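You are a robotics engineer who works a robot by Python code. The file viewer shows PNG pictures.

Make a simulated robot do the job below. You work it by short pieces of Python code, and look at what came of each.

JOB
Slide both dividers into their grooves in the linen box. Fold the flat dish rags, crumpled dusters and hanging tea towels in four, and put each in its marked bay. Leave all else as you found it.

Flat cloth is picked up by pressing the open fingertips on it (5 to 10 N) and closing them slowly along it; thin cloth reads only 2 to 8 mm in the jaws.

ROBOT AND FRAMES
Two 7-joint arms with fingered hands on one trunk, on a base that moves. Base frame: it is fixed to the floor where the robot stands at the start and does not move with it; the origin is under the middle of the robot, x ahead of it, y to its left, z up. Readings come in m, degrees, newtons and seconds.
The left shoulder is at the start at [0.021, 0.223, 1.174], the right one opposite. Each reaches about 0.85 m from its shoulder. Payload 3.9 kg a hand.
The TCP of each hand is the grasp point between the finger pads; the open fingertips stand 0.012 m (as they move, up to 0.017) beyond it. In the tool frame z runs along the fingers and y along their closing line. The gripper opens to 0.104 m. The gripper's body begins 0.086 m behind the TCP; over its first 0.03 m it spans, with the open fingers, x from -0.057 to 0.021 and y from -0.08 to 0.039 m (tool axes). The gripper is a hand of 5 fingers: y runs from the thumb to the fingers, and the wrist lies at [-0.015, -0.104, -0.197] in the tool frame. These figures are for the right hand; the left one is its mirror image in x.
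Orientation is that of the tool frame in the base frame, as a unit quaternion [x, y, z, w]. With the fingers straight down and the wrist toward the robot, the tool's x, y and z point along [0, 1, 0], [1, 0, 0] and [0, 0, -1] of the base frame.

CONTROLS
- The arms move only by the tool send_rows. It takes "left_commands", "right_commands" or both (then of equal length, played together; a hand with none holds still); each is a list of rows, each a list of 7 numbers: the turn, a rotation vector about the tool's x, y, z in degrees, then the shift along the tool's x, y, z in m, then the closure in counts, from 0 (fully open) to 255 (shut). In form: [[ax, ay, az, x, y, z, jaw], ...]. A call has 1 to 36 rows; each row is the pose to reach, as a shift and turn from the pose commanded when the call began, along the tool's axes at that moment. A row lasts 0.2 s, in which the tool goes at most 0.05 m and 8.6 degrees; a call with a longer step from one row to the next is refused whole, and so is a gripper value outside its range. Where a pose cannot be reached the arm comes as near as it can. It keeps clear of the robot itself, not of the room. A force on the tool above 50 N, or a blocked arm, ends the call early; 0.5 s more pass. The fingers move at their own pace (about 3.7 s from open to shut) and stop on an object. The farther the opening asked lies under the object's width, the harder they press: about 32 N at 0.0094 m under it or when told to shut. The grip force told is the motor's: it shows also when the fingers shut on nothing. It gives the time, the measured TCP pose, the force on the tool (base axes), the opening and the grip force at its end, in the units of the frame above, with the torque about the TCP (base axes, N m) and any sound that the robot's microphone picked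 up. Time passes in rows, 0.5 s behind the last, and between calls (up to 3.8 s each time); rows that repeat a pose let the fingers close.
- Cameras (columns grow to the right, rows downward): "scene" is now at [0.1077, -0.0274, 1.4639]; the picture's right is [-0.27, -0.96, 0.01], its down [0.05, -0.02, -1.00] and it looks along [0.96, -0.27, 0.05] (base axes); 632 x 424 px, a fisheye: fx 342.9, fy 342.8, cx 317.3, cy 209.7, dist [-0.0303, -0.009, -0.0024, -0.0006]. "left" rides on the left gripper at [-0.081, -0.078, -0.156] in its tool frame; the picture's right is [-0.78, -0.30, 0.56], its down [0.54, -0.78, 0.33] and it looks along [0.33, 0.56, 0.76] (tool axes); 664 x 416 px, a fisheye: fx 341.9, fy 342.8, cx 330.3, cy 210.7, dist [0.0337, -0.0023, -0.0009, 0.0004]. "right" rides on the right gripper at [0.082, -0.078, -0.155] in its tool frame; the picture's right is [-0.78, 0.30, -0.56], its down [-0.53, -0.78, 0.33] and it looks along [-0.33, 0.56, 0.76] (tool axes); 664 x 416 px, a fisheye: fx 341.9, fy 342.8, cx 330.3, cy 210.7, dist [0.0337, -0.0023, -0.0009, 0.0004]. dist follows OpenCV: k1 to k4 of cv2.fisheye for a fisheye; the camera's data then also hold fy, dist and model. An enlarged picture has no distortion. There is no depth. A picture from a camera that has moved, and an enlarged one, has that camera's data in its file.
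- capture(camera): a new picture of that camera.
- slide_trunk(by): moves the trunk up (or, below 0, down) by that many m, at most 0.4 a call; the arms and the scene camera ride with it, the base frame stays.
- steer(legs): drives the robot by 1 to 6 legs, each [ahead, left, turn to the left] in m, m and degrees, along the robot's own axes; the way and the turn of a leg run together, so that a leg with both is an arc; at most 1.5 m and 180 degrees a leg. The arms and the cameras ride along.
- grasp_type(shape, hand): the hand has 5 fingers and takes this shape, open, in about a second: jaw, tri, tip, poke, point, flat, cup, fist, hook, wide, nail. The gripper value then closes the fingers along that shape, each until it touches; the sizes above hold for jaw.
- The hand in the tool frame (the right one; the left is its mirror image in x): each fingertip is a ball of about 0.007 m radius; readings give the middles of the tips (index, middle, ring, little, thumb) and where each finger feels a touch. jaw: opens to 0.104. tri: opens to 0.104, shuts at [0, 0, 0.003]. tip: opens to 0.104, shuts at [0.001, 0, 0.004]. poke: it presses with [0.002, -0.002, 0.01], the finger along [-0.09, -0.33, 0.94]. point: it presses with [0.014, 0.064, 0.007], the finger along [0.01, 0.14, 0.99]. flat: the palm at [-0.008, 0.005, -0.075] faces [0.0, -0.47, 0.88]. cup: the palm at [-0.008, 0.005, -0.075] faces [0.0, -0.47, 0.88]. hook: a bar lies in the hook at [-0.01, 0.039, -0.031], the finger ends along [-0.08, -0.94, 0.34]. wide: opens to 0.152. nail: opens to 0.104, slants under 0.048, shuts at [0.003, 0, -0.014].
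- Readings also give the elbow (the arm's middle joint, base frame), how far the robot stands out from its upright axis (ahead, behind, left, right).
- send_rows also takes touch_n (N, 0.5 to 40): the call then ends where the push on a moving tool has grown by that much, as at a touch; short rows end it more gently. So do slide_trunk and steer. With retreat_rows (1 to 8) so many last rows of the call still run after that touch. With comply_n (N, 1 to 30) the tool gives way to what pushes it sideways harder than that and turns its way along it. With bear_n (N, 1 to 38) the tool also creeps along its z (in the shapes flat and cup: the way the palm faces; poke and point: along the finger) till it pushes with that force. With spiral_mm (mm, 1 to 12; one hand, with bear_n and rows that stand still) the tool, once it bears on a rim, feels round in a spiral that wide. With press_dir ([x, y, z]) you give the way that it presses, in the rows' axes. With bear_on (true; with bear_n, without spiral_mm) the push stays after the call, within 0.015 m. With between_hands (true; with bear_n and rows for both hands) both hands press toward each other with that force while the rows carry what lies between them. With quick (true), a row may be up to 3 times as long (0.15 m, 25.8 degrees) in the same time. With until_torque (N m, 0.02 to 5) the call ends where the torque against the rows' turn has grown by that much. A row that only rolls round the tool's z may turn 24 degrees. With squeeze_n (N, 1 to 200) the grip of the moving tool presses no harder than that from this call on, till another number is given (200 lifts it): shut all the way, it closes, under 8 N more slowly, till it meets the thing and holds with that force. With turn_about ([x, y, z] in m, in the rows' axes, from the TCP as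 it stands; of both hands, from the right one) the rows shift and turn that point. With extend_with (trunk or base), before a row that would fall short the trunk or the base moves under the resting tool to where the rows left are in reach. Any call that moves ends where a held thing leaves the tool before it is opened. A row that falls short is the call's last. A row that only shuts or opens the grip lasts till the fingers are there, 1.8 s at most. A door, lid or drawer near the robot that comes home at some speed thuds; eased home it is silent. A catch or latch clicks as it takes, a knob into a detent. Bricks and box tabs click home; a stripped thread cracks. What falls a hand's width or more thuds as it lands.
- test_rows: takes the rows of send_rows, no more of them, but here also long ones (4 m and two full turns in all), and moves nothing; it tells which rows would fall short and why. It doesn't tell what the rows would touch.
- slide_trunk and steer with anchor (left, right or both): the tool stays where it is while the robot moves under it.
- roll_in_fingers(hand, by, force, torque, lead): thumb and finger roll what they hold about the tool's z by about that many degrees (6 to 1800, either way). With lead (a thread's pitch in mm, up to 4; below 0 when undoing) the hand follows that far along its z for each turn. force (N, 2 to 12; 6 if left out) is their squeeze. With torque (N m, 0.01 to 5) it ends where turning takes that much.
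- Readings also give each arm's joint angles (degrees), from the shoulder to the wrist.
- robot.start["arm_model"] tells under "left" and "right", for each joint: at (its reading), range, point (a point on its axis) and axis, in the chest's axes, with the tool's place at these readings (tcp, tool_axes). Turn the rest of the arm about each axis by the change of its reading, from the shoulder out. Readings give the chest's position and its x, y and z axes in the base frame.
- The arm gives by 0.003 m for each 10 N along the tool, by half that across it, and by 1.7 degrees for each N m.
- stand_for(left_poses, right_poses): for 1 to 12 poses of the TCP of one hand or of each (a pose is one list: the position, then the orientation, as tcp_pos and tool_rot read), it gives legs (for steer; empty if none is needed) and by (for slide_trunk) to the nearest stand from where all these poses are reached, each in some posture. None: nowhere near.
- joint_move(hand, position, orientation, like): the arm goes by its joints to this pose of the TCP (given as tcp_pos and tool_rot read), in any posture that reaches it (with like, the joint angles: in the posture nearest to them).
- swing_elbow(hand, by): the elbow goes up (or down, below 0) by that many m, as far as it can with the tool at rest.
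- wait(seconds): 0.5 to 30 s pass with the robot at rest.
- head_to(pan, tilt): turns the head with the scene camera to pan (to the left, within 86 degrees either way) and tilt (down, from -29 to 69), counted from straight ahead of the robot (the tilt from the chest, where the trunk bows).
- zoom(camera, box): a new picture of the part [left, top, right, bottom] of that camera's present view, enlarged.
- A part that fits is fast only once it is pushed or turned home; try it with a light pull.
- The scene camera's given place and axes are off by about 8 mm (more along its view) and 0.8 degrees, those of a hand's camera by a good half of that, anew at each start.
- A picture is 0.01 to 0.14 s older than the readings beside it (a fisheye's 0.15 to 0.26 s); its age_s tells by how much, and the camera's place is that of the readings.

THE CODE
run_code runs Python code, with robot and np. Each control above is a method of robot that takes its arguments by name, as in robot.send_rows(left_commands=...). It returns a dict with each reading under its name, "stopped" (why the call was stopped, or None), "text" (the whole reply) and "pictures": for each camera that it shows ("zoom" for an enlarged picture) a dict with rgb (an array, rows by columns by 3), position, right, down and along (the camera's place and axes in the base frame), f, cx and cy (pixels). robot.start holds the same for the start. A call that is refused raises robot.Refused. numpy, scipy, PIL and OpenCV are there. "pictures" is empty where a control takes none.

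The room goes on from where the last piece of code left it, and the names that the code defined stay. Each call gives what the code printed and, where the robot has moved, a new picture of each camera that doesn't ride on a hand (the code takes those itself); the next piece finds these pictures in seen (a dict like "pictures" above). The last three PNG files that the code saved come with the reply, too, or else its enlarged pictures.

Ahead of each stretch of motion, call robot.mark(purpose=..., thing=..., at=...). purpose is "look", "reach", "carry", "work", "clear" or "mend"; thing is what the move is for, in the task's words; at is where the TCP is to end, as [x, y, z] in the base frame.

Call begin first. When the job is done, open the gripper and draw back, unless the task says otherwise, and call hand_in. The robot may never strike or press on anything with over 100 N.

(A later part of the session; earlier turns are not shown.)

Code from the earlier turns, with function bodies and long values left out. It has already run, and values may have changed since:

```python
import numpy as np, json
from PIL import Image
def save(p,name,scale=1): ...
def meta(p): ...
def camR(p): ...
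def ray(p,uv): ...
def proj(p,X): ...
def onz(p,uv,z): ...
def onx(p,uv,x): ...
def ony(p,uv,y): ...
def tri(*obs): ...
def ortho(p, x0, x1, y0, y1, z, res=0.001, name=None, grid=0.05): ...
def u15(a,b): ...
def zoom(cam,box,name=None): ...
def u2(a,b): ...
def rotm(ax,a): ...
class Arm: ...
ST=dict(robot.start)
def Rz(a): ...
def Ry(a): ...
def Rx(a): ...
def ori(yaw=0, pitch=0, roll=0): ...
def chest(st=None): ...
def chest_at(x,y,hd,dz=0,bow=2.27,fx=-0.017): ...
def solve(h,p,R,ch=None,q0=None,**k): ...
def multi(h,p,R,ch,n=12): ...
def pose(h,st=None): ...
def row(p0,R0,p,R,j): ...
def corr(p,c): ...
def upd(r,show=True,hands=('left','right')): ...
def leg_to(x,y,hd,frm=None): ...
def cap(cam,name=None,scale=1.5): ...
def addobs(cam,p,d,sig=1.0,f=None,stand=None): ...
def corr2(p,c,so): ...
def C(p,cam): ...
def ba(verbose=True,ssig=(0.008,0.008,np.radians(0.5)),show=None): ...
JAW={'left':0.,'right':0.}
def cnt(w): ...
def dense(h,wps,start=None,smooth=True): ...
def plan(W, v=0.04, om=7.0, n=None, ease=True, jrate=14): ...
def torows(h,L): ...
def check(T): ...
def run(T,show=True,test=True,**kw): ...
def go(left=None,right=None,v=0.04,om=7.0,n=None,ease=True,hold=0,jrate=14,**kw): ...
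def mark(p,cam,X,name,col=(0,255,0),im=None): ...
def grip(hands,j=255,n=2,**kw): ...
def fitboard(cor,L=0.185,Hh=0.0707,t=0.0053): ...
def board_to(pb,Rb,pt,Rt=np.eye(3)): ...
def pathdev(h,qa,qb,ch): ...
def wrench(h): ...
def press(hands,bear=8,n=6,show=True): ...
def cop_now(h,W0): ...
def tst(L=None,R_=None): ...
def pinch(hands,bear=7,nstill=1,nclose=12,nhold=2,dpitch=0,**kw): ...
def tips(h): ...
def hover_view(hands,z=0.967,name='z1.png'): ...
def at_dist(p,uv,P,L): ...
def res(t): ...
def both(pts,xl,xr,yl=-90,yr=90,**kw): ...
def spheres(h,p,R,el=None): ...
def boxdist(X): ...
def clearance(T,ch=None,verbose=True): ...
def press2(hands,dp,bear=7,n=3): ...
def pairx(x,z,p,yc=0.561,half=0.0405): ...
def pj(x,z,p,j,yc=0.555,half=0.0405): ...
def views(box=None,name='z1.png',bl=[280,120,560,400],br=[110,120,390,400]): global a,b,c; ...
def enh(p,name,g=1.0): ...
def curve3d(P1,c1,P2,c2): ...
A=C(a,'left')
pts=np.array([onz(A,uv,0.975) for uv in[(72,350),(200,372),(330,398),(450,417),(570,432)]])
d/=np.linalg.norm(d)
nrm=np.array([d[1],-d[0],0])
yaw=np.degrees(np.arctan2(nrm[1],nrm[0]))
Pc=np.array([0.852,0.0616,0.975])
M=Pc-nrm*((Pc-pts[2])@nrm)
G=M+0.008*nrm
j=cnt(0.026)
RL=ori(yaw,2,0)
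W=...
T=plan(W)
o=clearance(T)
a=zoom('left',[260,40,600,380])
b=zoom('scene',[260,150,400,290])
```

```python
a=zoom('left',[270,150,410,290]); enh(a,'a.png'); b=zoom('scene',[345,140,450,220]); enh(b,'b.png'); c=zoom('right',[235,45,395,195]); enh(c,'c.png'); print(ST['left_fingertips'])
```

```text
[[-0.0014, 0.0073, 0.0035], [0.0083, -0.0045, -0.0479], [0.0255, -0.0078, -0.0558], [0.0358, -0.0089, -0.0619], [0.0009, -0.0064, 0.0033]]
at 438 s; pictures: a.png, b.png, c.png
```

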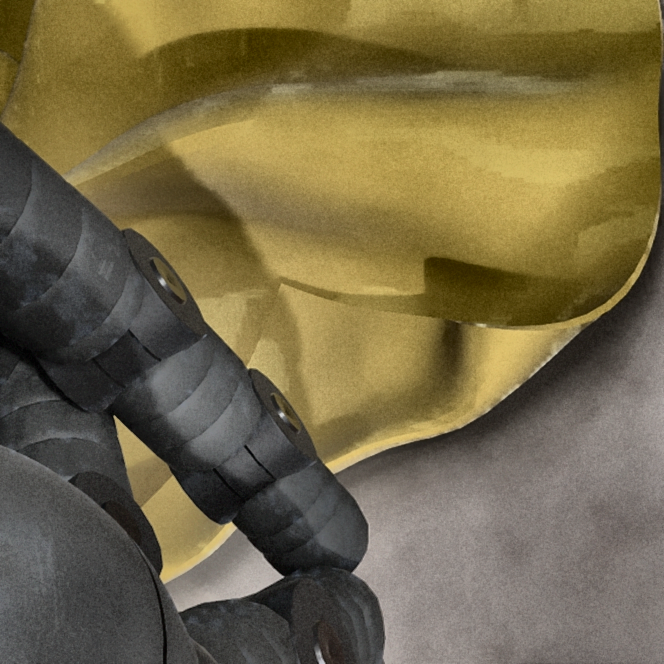

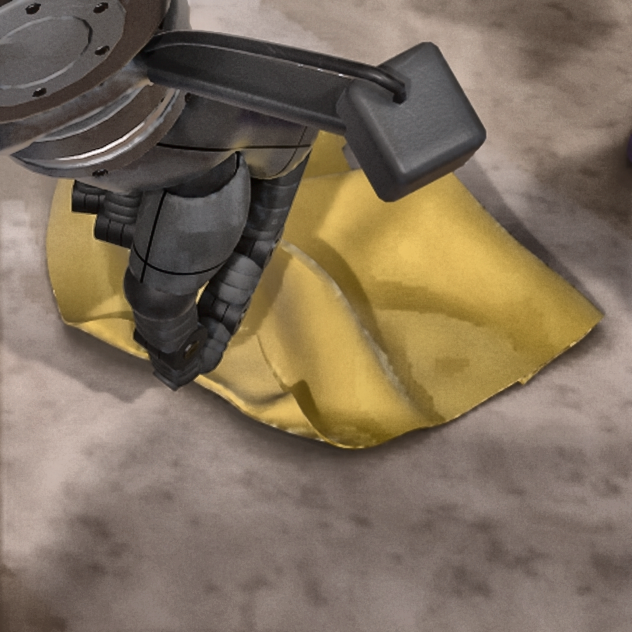

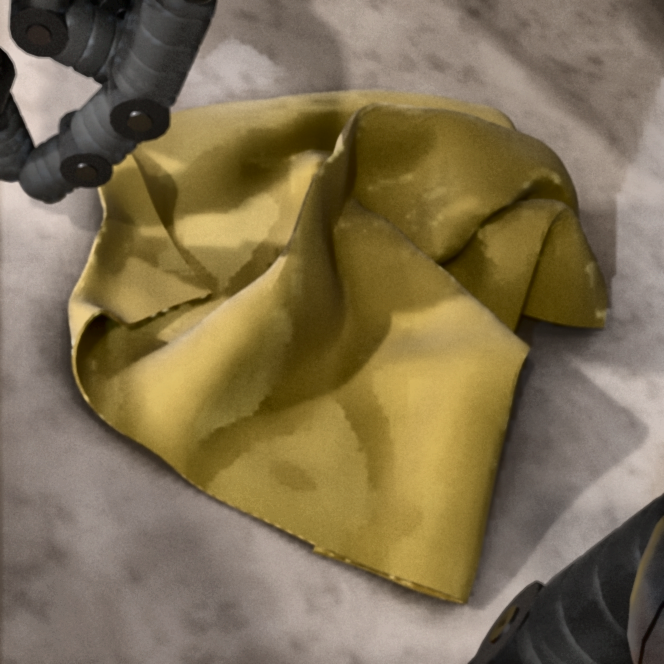

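```python
robot.mark(purpose='mend',thing='yellow duster, slide it into reach',at=[0.63,0.08,0.979])
JAW['left']=255; RL=ori(-10,0,0)
r=go(left=[((0.825,0.066,1.0),ori(-18,0),cnt(0.01)),((0.846,0.060,0.985),RL,cnt(0.012))],v=0.025)
r=upd(robot.send_rows(left_commands=[[0,0,0,0,0,0,JAW['left']]]*4,bear_n=4),hands=['left'])
p=pose('left')[0]
r=go(left=[((0.73,0.07,p[2]),RL),((0.625,0.08,p[2]),RL)],v=0.025,bear_n=4)
a=zoom('left',[240,40,580,380]); enh(a,'a.png'); b=zoom('scene',[290,150,440,300]); enh(b,'b.png'); c=cap('right','c.png',1.5)
```

```text
t 439.8 stopped: None base [0.2018, 0.107, 0.4] chest [0.1867, 0.1053, 1.1816]
  left [0.8462 0.06   0.9854] ypr [-10.   -0.2  -0. ] F [0.3, -0.5, 0.2] M [0.07, 0.06, 0.03] w 0.0126 g 0.2 q [94.5, 2.8, -94.1, 57.4, 66.2, -62.7, 51.6] el [0.551, 0.328, 1.194]
  | left joints allow a turn about the tool's z of: [60.0, -50.0]
t 440.9 stopped: None base [0.2018, 0.107, 0.4] chest [0.1866, 0.1054, 1.1816]
  left [0.8463 0.06   0.9791] ypr [-10.   -0.2  -0. ] F [0.4, -0.5, 0.7] M [0.04, 0.06, 0.0] w 0.0128 g 0.1 q [93.9, 2.8, -94.3, 57.4, 65.7, -62.2, 51.9] el [0.551, 0.328, 1.19]
  | left_mean force: [0.28, -0.43, 0.24]
  | right_mean force: [0.39, -0.14, -0.12]
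  | left joints allow a turn about the tool's z of: [60.0, -50.0]
t 443.8 stopped: None base [0.2018, 0.107, 0.4] chest [0.1858, 0.1058, 1.1816]
  left [0.6251 0.0806 0.9788] ypr [-10.    0.2  -0.1] F [1.0, -0.5, 3.9] M [0.04, 0.1, -0.01] w 0.0145 g 5.0 q [94.7, 18.6, -93.5, 115.9, 53.8, -85.3, 89.9] el [0.539, 0.418, 1.195]
  | left joints allow a turn about the tool's z of: [230.0, -100.0]
at 444 s; pictures: scene, a.png, b.png, c.png
```

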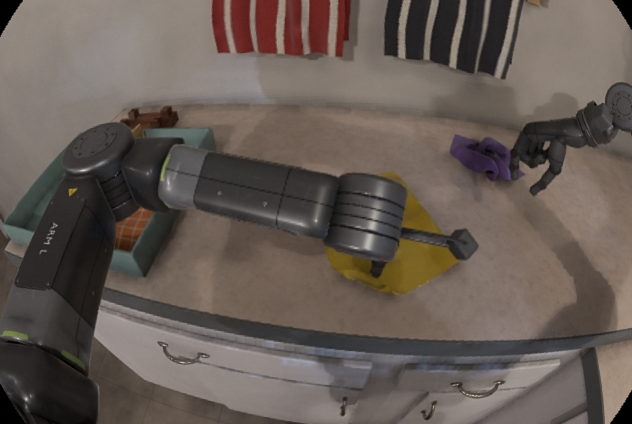

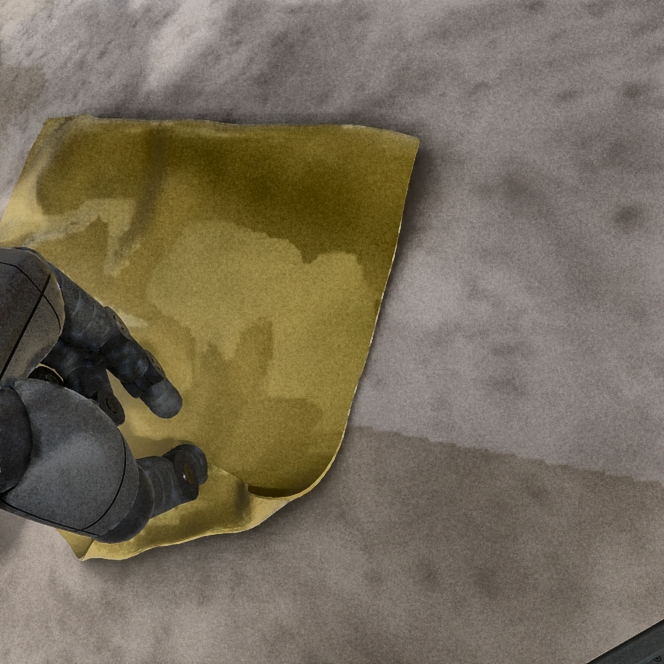

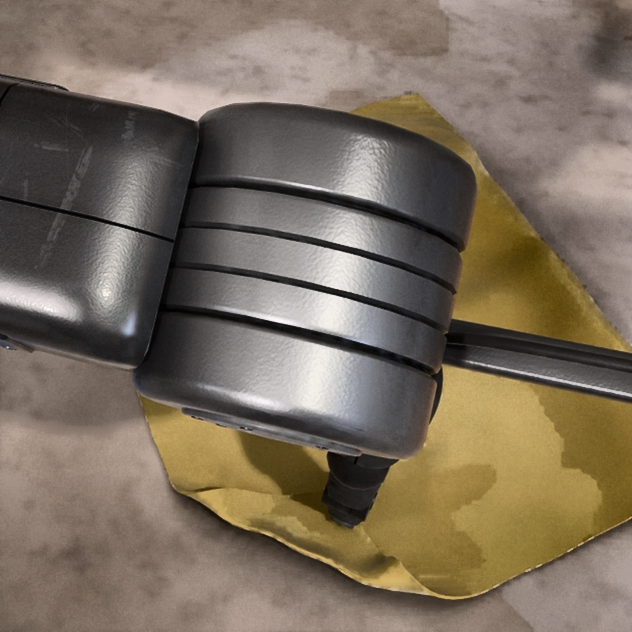

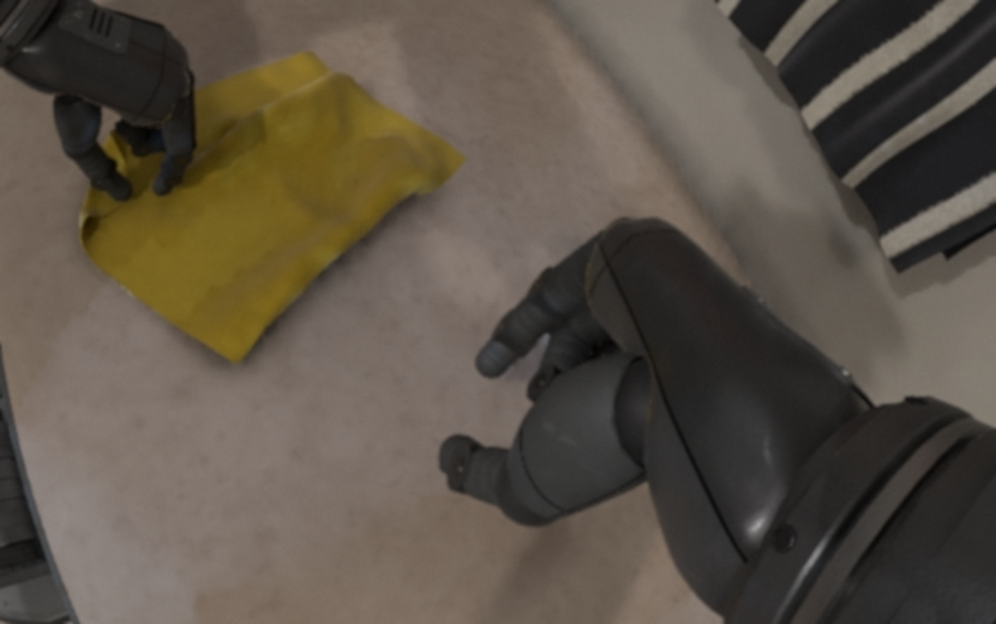

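```python
c=zoom('right',[40,20,330,260]); enh(c,'c.png'); o=ortho(C(c,'right'),0.56,0.94,-0.12,0.26,0.968,res=0.0005,name='o.png')
c2=zoom('right',[170,20,320,150]); enh(c2,'c2.png')
```

```text
at 444 s; pictures: c.png, o.png, c2.png
```

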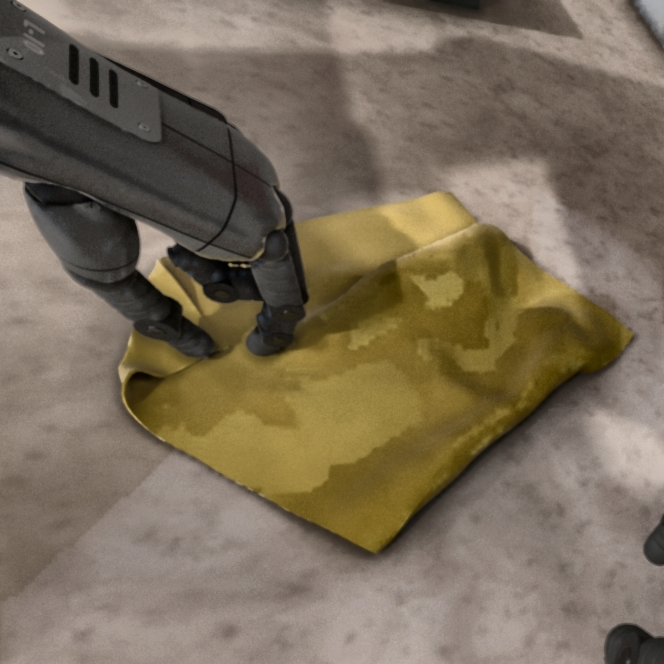

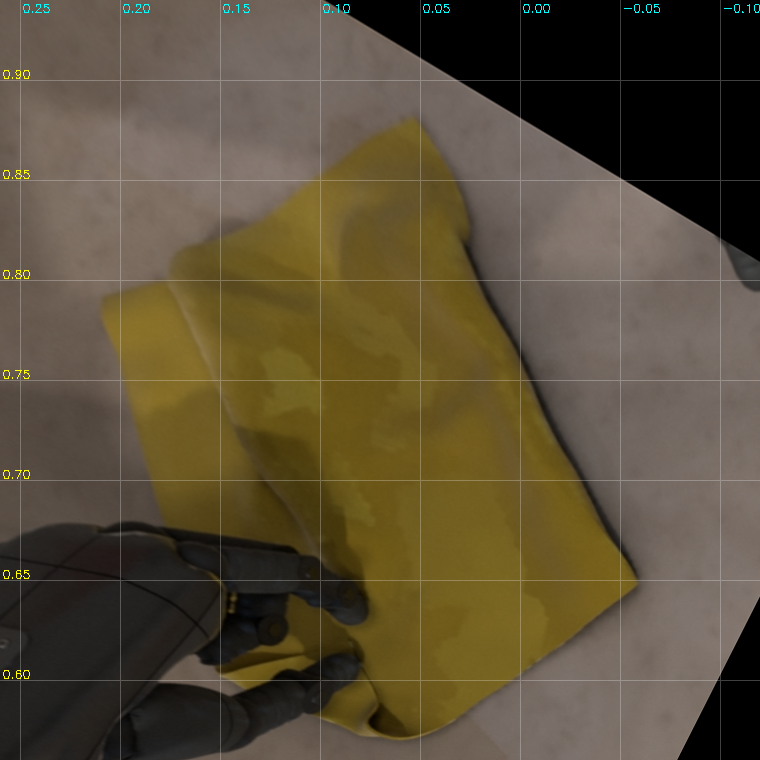

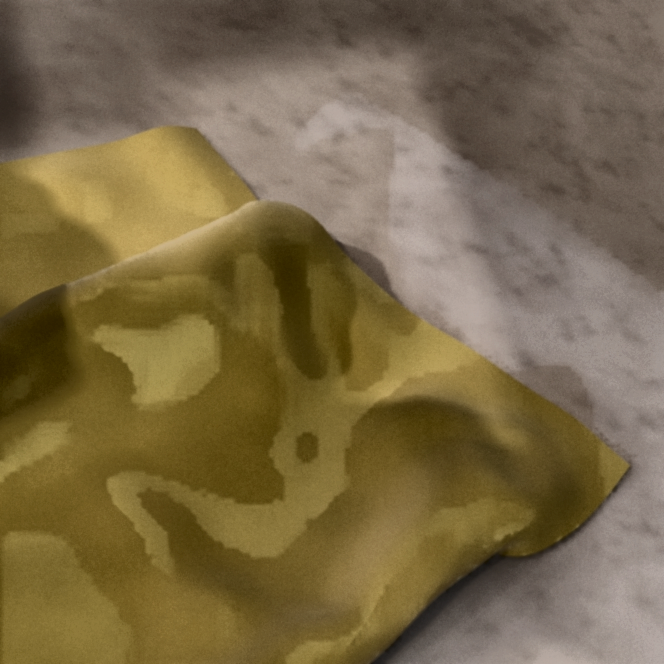

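```python
robot.mark(purpose='reach',thing='yellow duster, two far corners',at=[0.84,0.056,0.978])
j=cnt(0.036); RL=ori(20,-0.3,-14); RR=ori(30,-0.2,14)
W={'left':[((0.63,0.09,1.02),ori(-8,0,0),cnt(0.02)),((0.70,0.17,1.05),ori(8,0,-10),j),((0.753,0.195,1.025),RL,j)],
   'right':[((0.73,-0.14,1.095),ori(39,0,10),j),((0.80,-0.03,1.06),ori(33,0,13),j),((0.847,0.046,1.025),RR,j)]}
T=plan(W); o=clearance(T); assert o[:,0].min()>0.015; r=run(T)
views([290,150,440,300],bl=[260,100,560,400],br=[110,100,410,400])
Image.fromarray(np.hstack([enh(a,None),enh(c,None)])).save('z1.png')
o1=ortho(C(a,'left'),0.66,0.92,0.0,0.26,0.968,res=0.0004,name='o.png');o2=ortho(C(c,'right'),0.66,0.92,0.0,0.26,0.968,res=0.0004,name='o2.png')
Image.fromarray(np.hstack([np.array(Image.open('o.png')),np.array(Image.open('o2.png'))])).save('o.png'); enh(b,'b.png'); Image.open('z1.png').save('z1.png')
```

```text
rows 10 hands 0.058 (row 9, spheres 11/11) box 0.125 (row 9) top 0.051 wall 0.227 ik 0.0000
t 447.1 stopped: None base [0.2018, 0.107, 0.4] chest [0.1872, 0.1074, 1.1807]
  left [0.7532 0.1937 1.0229] ypr [ 19.7  -0.2 -13.9] F [0.4, -0.3, 0.1] M [0.04, 0.06, 0.0] w 0.0364 g 0.0 q [94.6, 32.9, -87.4, 102.7, 55.7, -81.2, 96.0] el [0.508, 0.493, 1.194]
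  right [0.8464 0.0452 1.0256] ypr [30.2 -0.1 14. ] F [0.3, -0.2, -0.3] M [0.04, 0.04, 0.0] w 0.0362 g 0.1 q [87.3, 22.8, -72.9, 61.0, 86.6, -62.7, 10.1] el [0.535, -0.223, 1.161]
  | left joints allow a turn about the tool's z of: [190.0, -120.0]
  | right joints allow a turn about the tool's z of: [90.0, -40.0]
at 447 s; pictures: scene, o.png, b.png, z1.png
```

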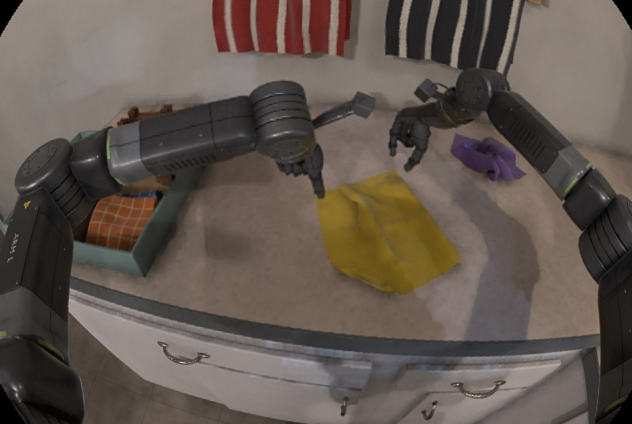

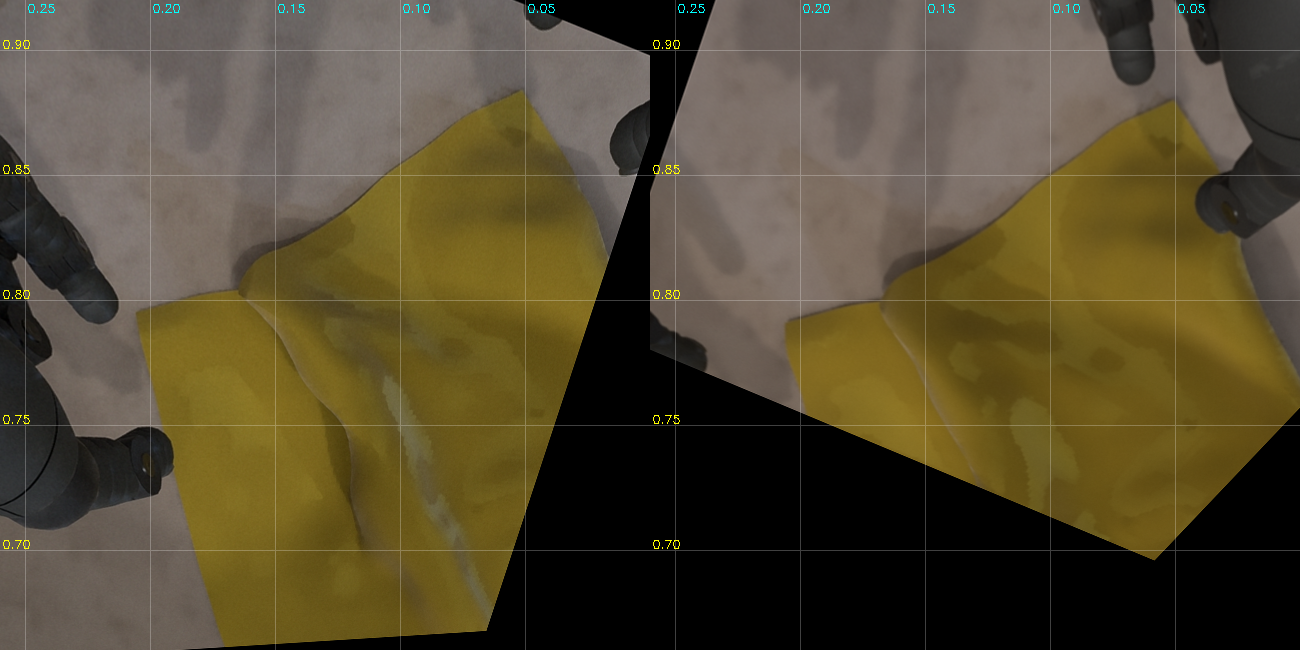

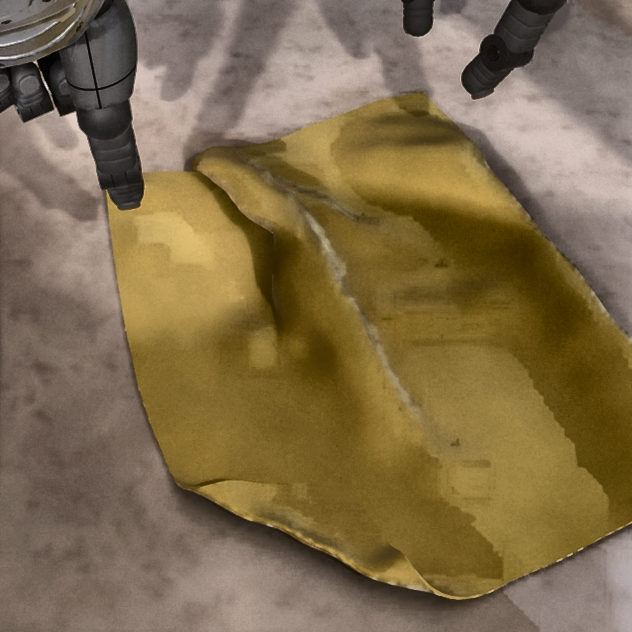

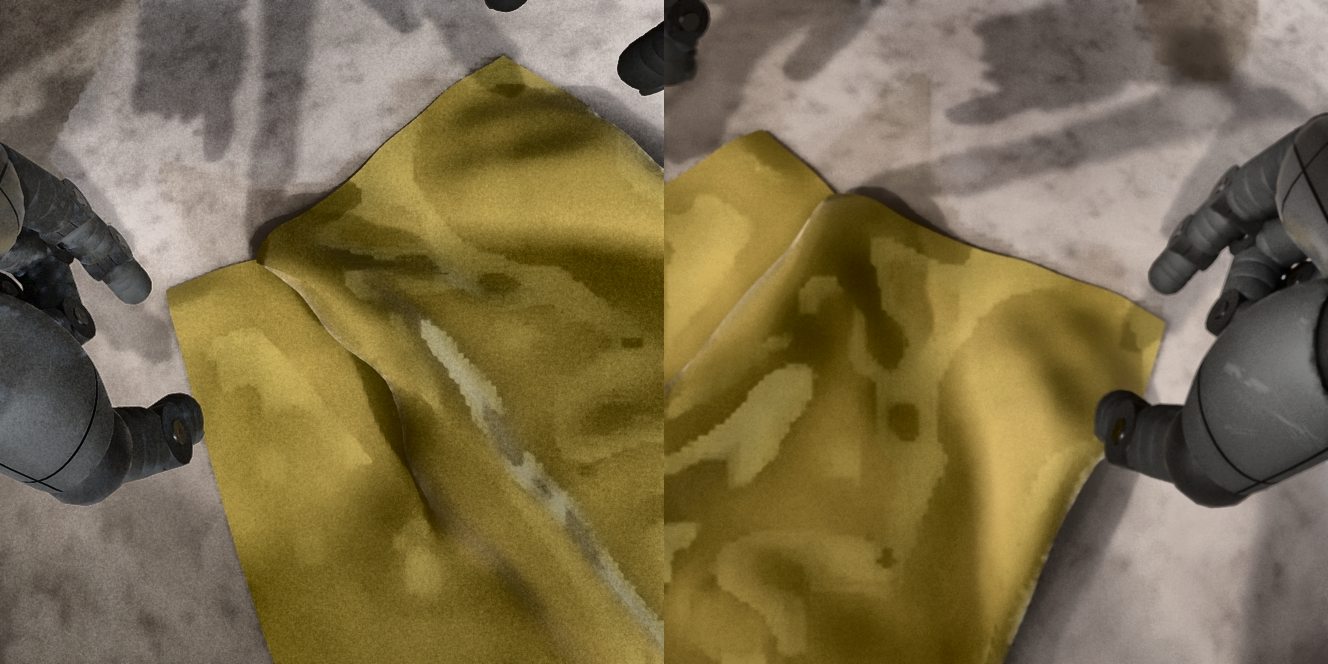

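```python
RL=ori(15,-0.6,-14); RR=ori(30,-0.2,14)
r=go(left=[((0.765,0.182,0.987),RL)],right=[((0.8445,0.050,0.987),RR)],v=0.02)
W0={h:wrench(h) for h in('left','right')}
press2(['left','right'],{'left':0,'right':0},bear=7,n=7)
```

```text
t 448.3 stopped: None base [0.2018, 0.107, 0.4] chest [0.1871, 0.1076, 1.1807]
  left [0.7649 0.1825 0.9865] ypr [ 14.9  -0.9 -13.9] F [0.4, -0.4, 0.2] M [0.04, 0.06, 0.02] w 0.0364 g 0.1 q [90.6, 31.6, -88.5, 99.0, 53.5, -75.0, 91.4] el [0.512, 0.487, 1.173]
  right [0.8445 0.0498 0.9861] ypr [30.2 -0.1 14. ] F [0.5, -0.2, -0.1] M [0.04, 0.07, 0.02] w 0.0362 g 0.2 q [83.4, 22.8, -73.4, 62.0, 84.4, -59.3, 10.3] el [0.533, -0.223, 1.139]
  | left joints allow a turn about the tool's z of: [160.0, -120.0]
  | right joints allow a turn about the tool's z of: [90.0, -40.0]
t 450.4 stopped: None base [0.2018, 0.107, 0.4] chest [0.1849, 0.1075, 1.1808]
  left [0.7653 0.179  0.9783] ypr [ 15.1  -0.6 -14.2] F [-0.3, 0.5, 8.3] M [0.08, -0.08, 0.0] w 0.0357 g 0.1 q [89.4, 31.0, -88.7, 98.5, 52.0, -74.3, 92.1] el [0.513, 0.484, 1.167]
  right [0.8431 0.0529 0.9786] ypr [30.1  0.1 14.1] F [1.0, -1.3, 9.0] M [-0.07, 0.2, 0.06] w 0.0353 g 0.0 q [82.5, 22.4, -73.4, 61.7, 83.9, -58.4, 10.2] el [0.533, -0.221, 1.134]
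  | left_mean force: [0.23, 0.23, 4.03]
  | left_touch: [[0.005, 0.0264, 0.0106], -, -, -, -]
  | right_mean force: [0.66, -0.56, 4.17]
  | right_touch: [-, -, -, -, [-0.0049, -0.0278, 0.0118]]
  | left joints allow a turn about the tool's z of: [160.0, -120.0]
  | right joints allow a turn about the tool's z of: [90.0, -40.0]
left F [-0.7  0.9  8.1] cop [0.0002 0.018 ]
right F [ 0.5 -1.1  9.1] cop [-0.0032 -0.0184]
at 450 s; pictures: scene
```

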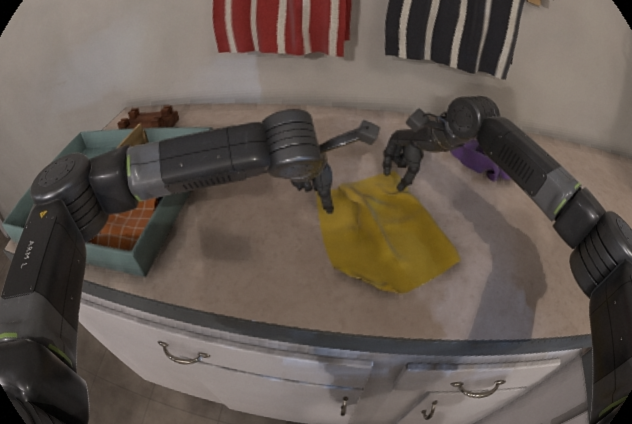

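```python
r=pinch(['left','right'],bear=7,nstill=2,nclose=8,nhold=2,dpitch={'left':0.5,'right':-0.5},squeeze_n=15)
views(None,bl=[280,150,500,370],br=[164,150,384,370])
Image.fromarray(np.hstack([enh(a,None),enh(c,None)])).save('z1.png')
```

```text
t 454.9 stopped: None base [0.2018, 0.107, 0.4] chest [0.1852, 0.1076, 1.1808]
  left [0.7655 0.1785 0.9777] ypr [ 15.2  -0.1 -14.4] F [0.1, 0.2, 7.3] M [0.05, 0.03, 0.01] w 0.0073 g 15.0 q [89.1, 31.1, -88.7, 98.8, 51.2, -74.3, 92.6] el [0.513, 0.484, 1.166]
  right [0.8427 0.054  0.9766] ypr [30.1 -0.3 13.9] F [1.0, -0.3, 7.5] M [0.03, 0.04, -0.01] w 0.0123 g 14.9 q [82.5, 22.2, -73.5, 61.6, 83.6, -58.7, 10.4] el [0.533, -0.22, 1.134]
  | left_mean force: [0.26, -0.07, 6.89]
  | right_mean force: [0.55, 0.03, 6.64]
  | left joints allow a turn about the tool's z of: [160.0, -130.0]
  | right joints allow a turn about the tool's z of: [90.0, -40.0]
left tips [-0.0026, 0.0053, 0.0026] [0.0004, -0.0094, 0.0007]
right tips [0.0037, 0.0094, 0.0019] [0.0026, -0.0057, 0.0005]
at 455 s; pictures: scene, z1.png
```

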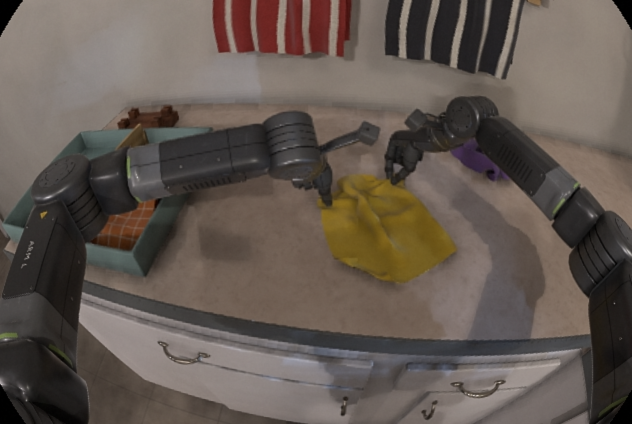

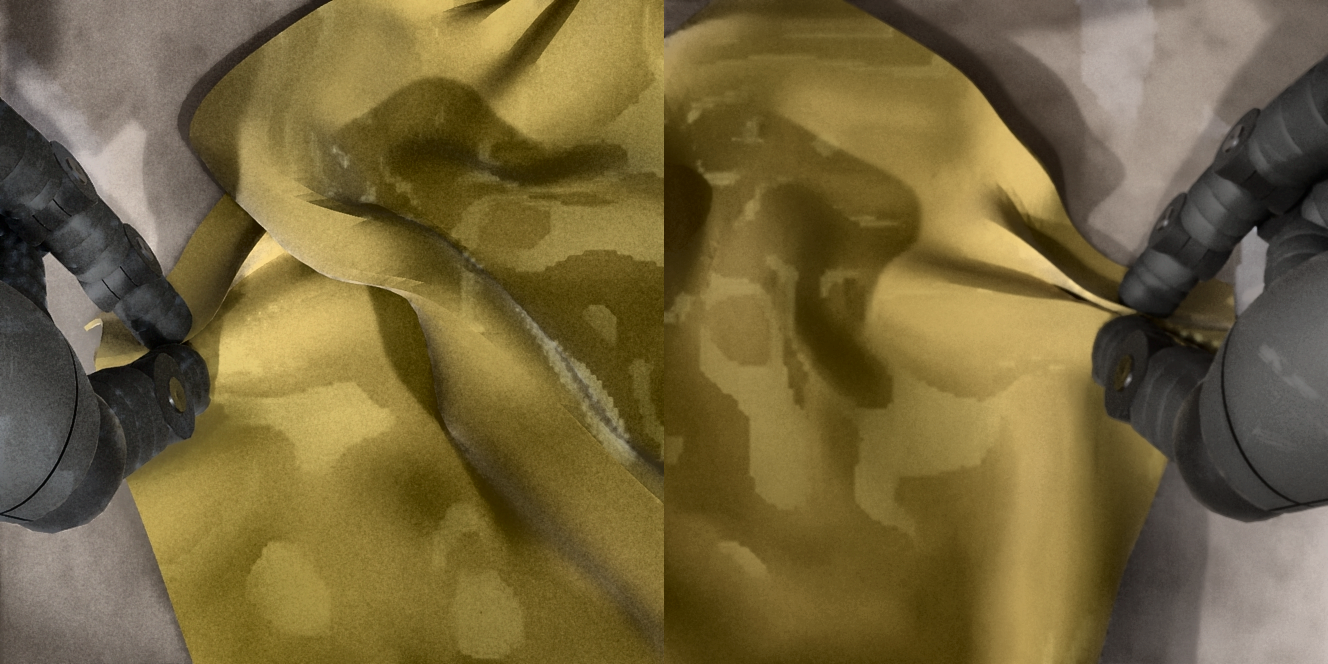

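```python
robot.mark(purpose='work',thing='yellow duster, shake out by one edge',at=[0.66,0.01,1.2])
RL=ori(0,0,-8); RR=ori(0,0,8)
W={'left':[((0.755,0.185,1.04),ori(14,0,-13)),((0.69,0.203,1.15),ori(4,0,-9)),((0.65,0.205,1.21),RL)],
   'right':[((0.825,0.04,1.04),ori(27,0,13)),((0.71,0.012,1.15),ori(8,0,9)),((0.65,0.007,1.21),RR)]}
T=plan(W,v=0.03); o=clearance(T); assert o[:,0].min()>0.015; r=run(T)
r=upd(robot.wait(seconds=0.5)) if False else r
s=cap('scene','s.png',2); views(None,bl=[260,100,660,416],br=[10,100,410,416])
for x,z,p in[(0.47,1.15,0),(0.47,1.12,-15),(0.48,1.10,-20)]:
    print(x,z,p,tst([((x,0.205,z),ori(0,p,-8))],[((x,0.007,z),ori(0,p,8))]))
```

```text
rows 13 hands 0.027 (row 12, spheres 11/11) box 0.088 (row 0) top 0.047 wall 0.233 ik 0.0000
t 458.1 stopped: None base [0.2018, 0.107, 0.4] chest [0.1858, 0.1074, 1.1815]
  left [0.6508 0.2035 1.2063] ypr [-0.1 -0.6 -7.7] F [0.2, -0.3, -0.2] M [0.03, 0.01, 0.01] w 0.0063 g 14.8 q [112.9, 37.2, -73.0, 108.5, 82.5, -94.8, 73.2] el [0.475, 0.515, 1.283]
  right [0.6516 0.0068 1.2067] ypr [ 0.1 -0.6  7.8] F [0.3, 0.0, -0.2] M [0.02, 0.04, -0.03] w 0.0113 g 15.7 q [110.7, 37.9, -70.1, 108.8, 81.6, -96.9, 72.6] el [0.48, -0.301, 1.274]
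  | left joints allow a turn about the tool's z of: [150.0, -120.0]
  | right joints allow a turn about the tool's z of: [120.0, -150.0]
0.47 1.15 0 left hand would fall short: row 1 (row 1: joint 4 at its end (1 is at the shoulder); short by 0.005 m and 0.0 degrees; the last pose is in reach with the trunk moved by -0.05 m; with extend_with the robot looks for a place from which the rows are in reach) / right hand would fall short: row 1 (row 1: joint 4 at its end (1 is at the shoulder); short by 0.007 m and 0.0 degrees; the last pose is in reach with the trunk moved by -0.05 m; with extend_with the robot looks for a place from which the rows are in reach)
0.47 1.12 -15 every row is in reach
0.48 1.1 -20 every row is in reach
at 460 s; pictures: scene, s.png, z1.png
```

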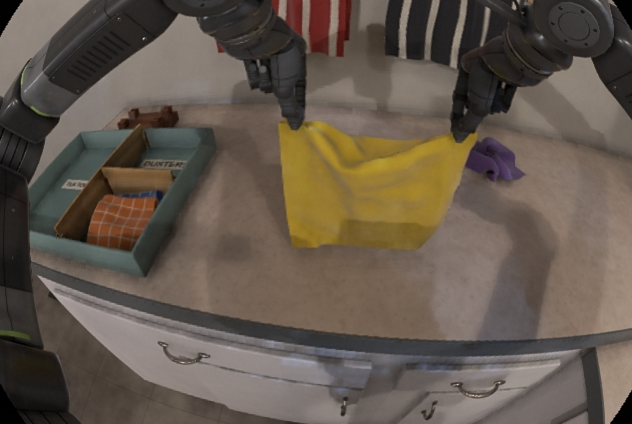

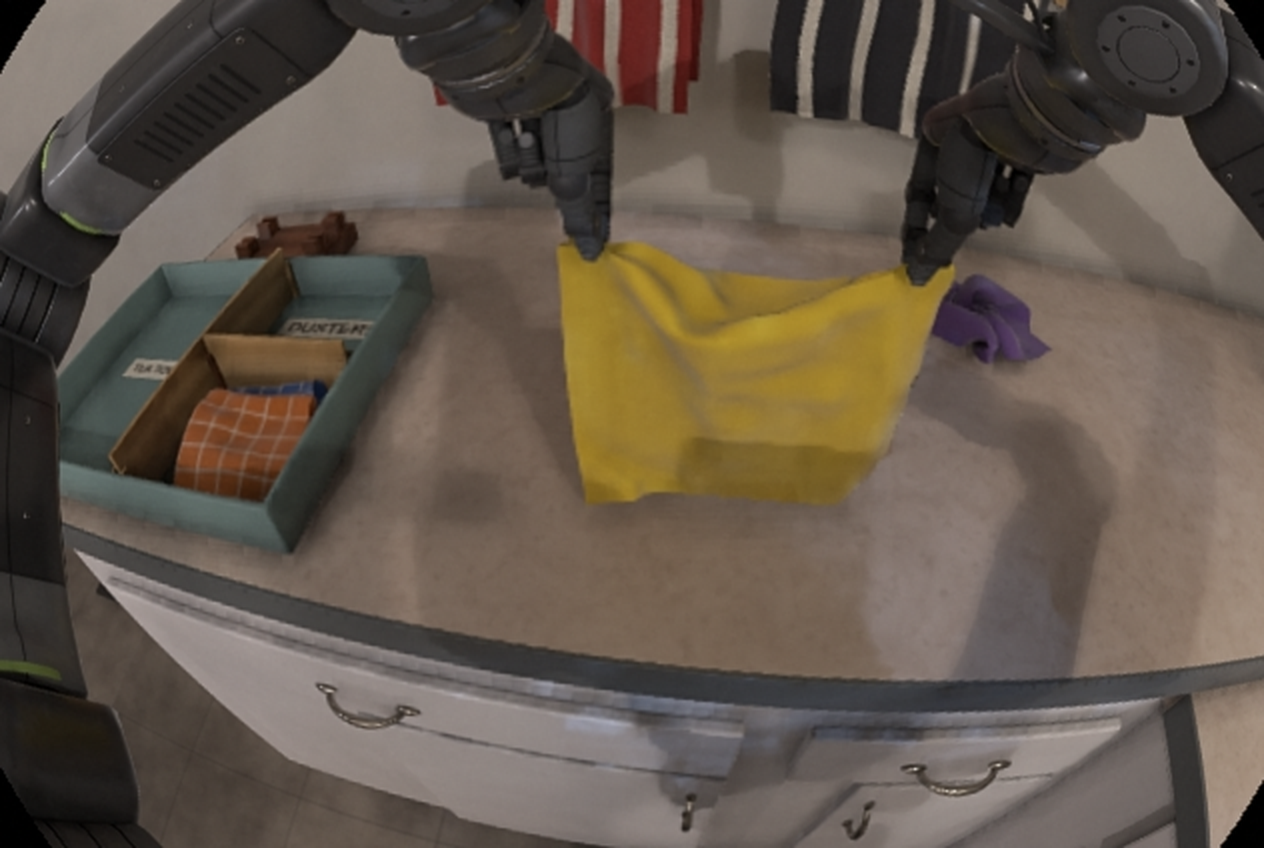

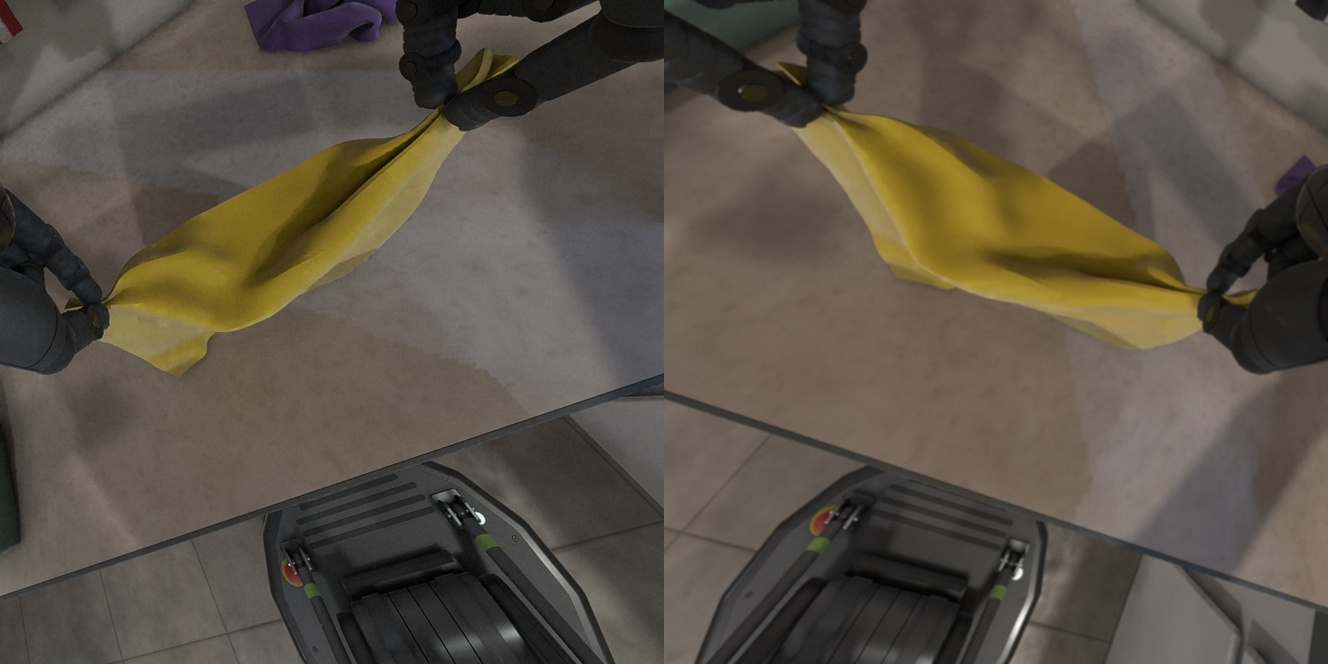

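```python
def pairy(x,z,p,yl,yr,rl=-8,rr=8,j=255): return (np.array([x,yl,z]),ori(0,p,rl),j),(np.array([x,yr,z]),ori(0,p,rr),j)
path=[(0.57,1.212,-8,0.212,0.0),(0.495,1.20,-18,0.214,-0.002),(0.475,1.14,-18,0.214,-0.002)]
W={'left':[pairy(*p)[0] for p in path],'right':[pairy(*p)[1] for p in path]}
print(tst(W['left'],W['right']))
T=plan(W,v=0.03); o=clearance(T); 
for h in T: T[h]+=[T[h][-1]]*2
r=run(T)
s=cap('scene','s.png',2); views(None,bl=[260,100,660,416],br=[10,100,410,416])
```

```text
every row is in reach
rows 10 hands 0.028 (row 0, spheres 11/11) box 0.235 (row 9) top 0.186 wall 0.441 ik 0.0000
t 463.7 stopped: None base [0.2018, 0.107, 0.4] chest [0.1848, 0.1074, 1.1813]
  left [0.4745 0.2139 1.1396] ypr [  0.2 -17.5  -7.9] F [0.5, -0.4, 0.2] M [0.06, 0.09, -0.01] w 0.0041 g 15.1 q [115.9, 45.0, -72.3, 134.2, 106.5, -96.2, 96.1] el [0.444, 0.55, 1.285]
  right [ 0.475  -0.0004  1.1397] ypr [ -0.2 -17.6   8. ] F [0.4, -0.1, -0.1] M [0.01, 0.05, -0.01] w 0.0113 g 14.9 q [116.2, 46.1, -72.6, 134.4, 107.0, -96.1, 95.9] el [0.444, -0.337, 1.285]
  | left_mean force: [0.63, -0.41, 0.0]
  | right_mean force: [0.57, -0.14, -0.33]
  | left joints allow a turn about the tool's z of: [240.0, -120.0]
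  | right joints allow a turn about the tool's z of: [120.0, -240.0]
at 465 s; pictures: scene, s.png, z1.png
```

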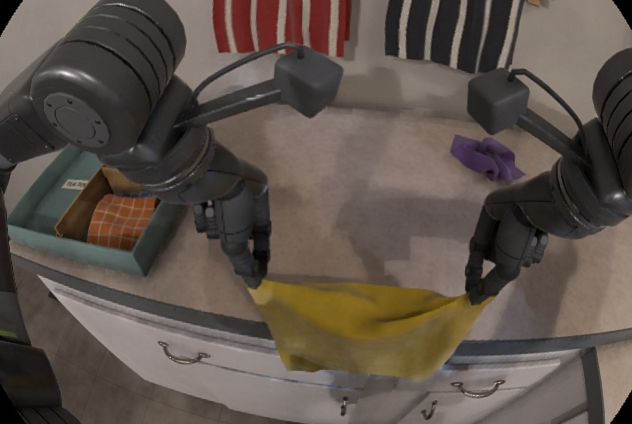

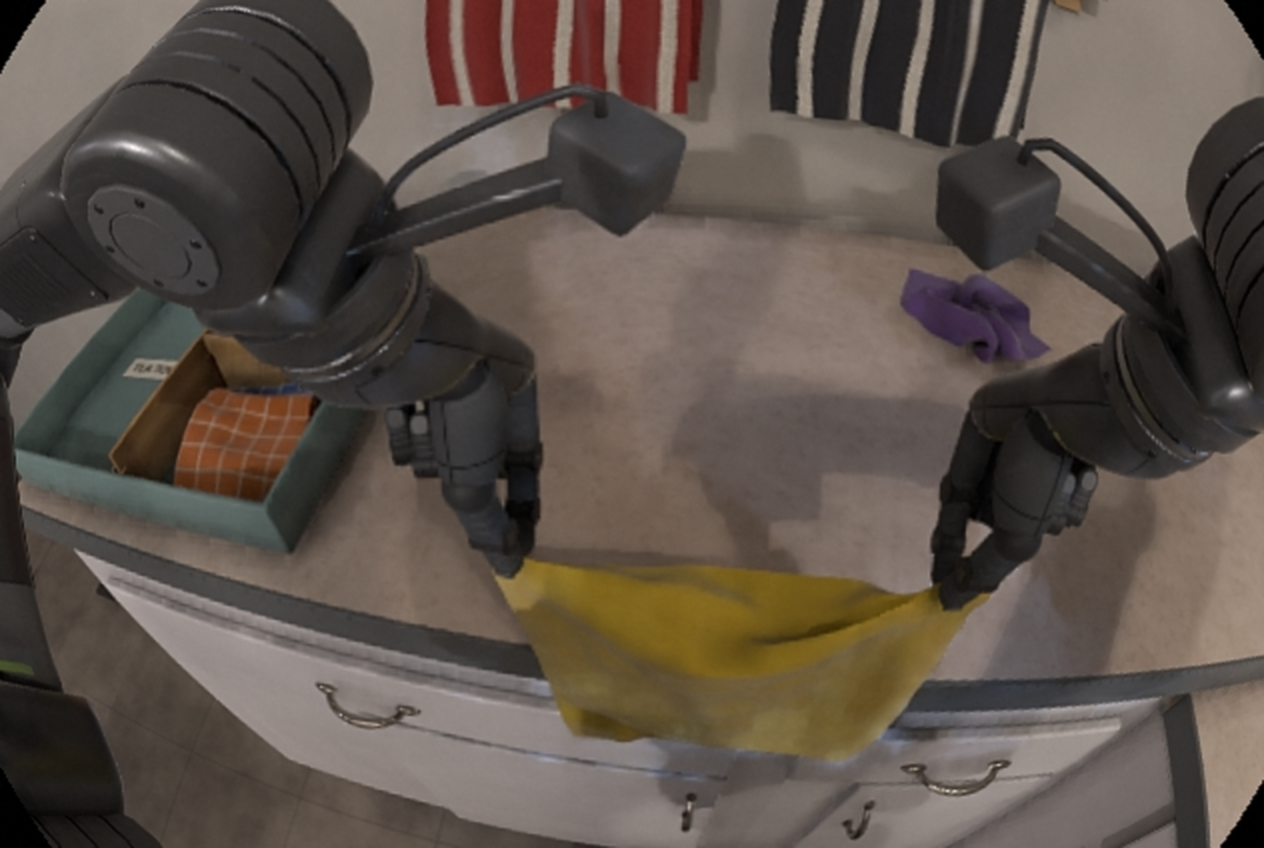

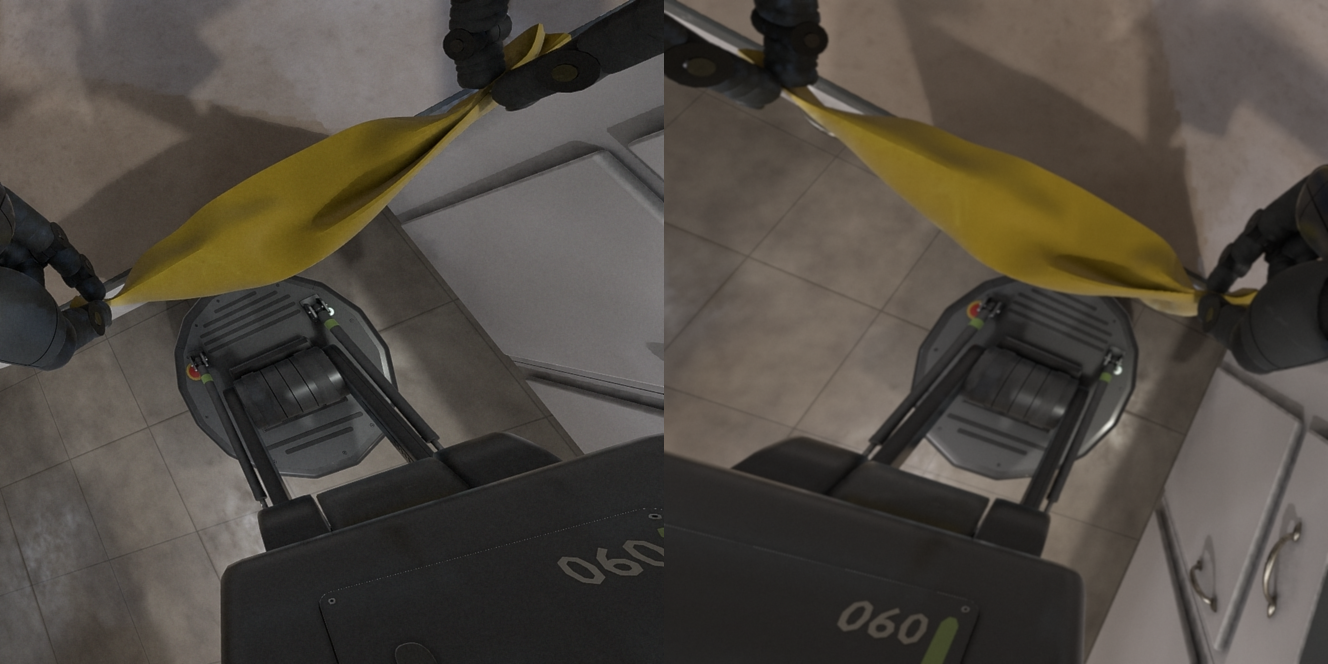

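```python
r=go(left=[((0.475,0.220,1.11),ori(0,-18,-8))],right=[((0.475,-0.008,1.11),ori(-18,-18,8))],v=0.015,hold=2)
b=zoom('scene',[230,250,520,424],'b.png'); views(None,bl=[260,100,660,416],br=[10,100,410,416]); c2=zoom('right',[230,180,380,330],'c2.png')
```

```text
t 467.9 stopped: None base [0.2018, 0.107, 0.4] chest [0.1848, 0.1075, 1.1813]
  left [0.4753 0.2195 1.1098] ypr [  0.2 -18.   -7.9] F [0.4, -0.4, 0.2] M [0.07, 0.07, -0.01] w 0.0041 g 15.1 q [112.1, 47.1, -74.4, 137.5, 102.3, -94.1, 96.4] el [0.443, 0.558, 1.267]
  right [ 0.4756 -0.0085  1.1102] ypr [-17.9 -18.2   8.2] F [0.6, 0.0, -0.1] M [0.01, 0.09, -0.01] w 0.0113 g 15.6 q [116.3, 46.0, -77.3, 138.9, 103.8, -97.7, 116.2] el [0.445, -0.336, 1.284]
  | left_mean force: [0.55, -0.45, 0.11]
  | right_mean force: [0.67, -0.06, -0.17]
  | left joints allow a turn about the tool's z of: [250.0, -120.0]
  | right joints allow a turn about the tool's z of: [110.0, -270.0]
at 469 s; pictures: scene, b.png, z1.png, c2.png
```

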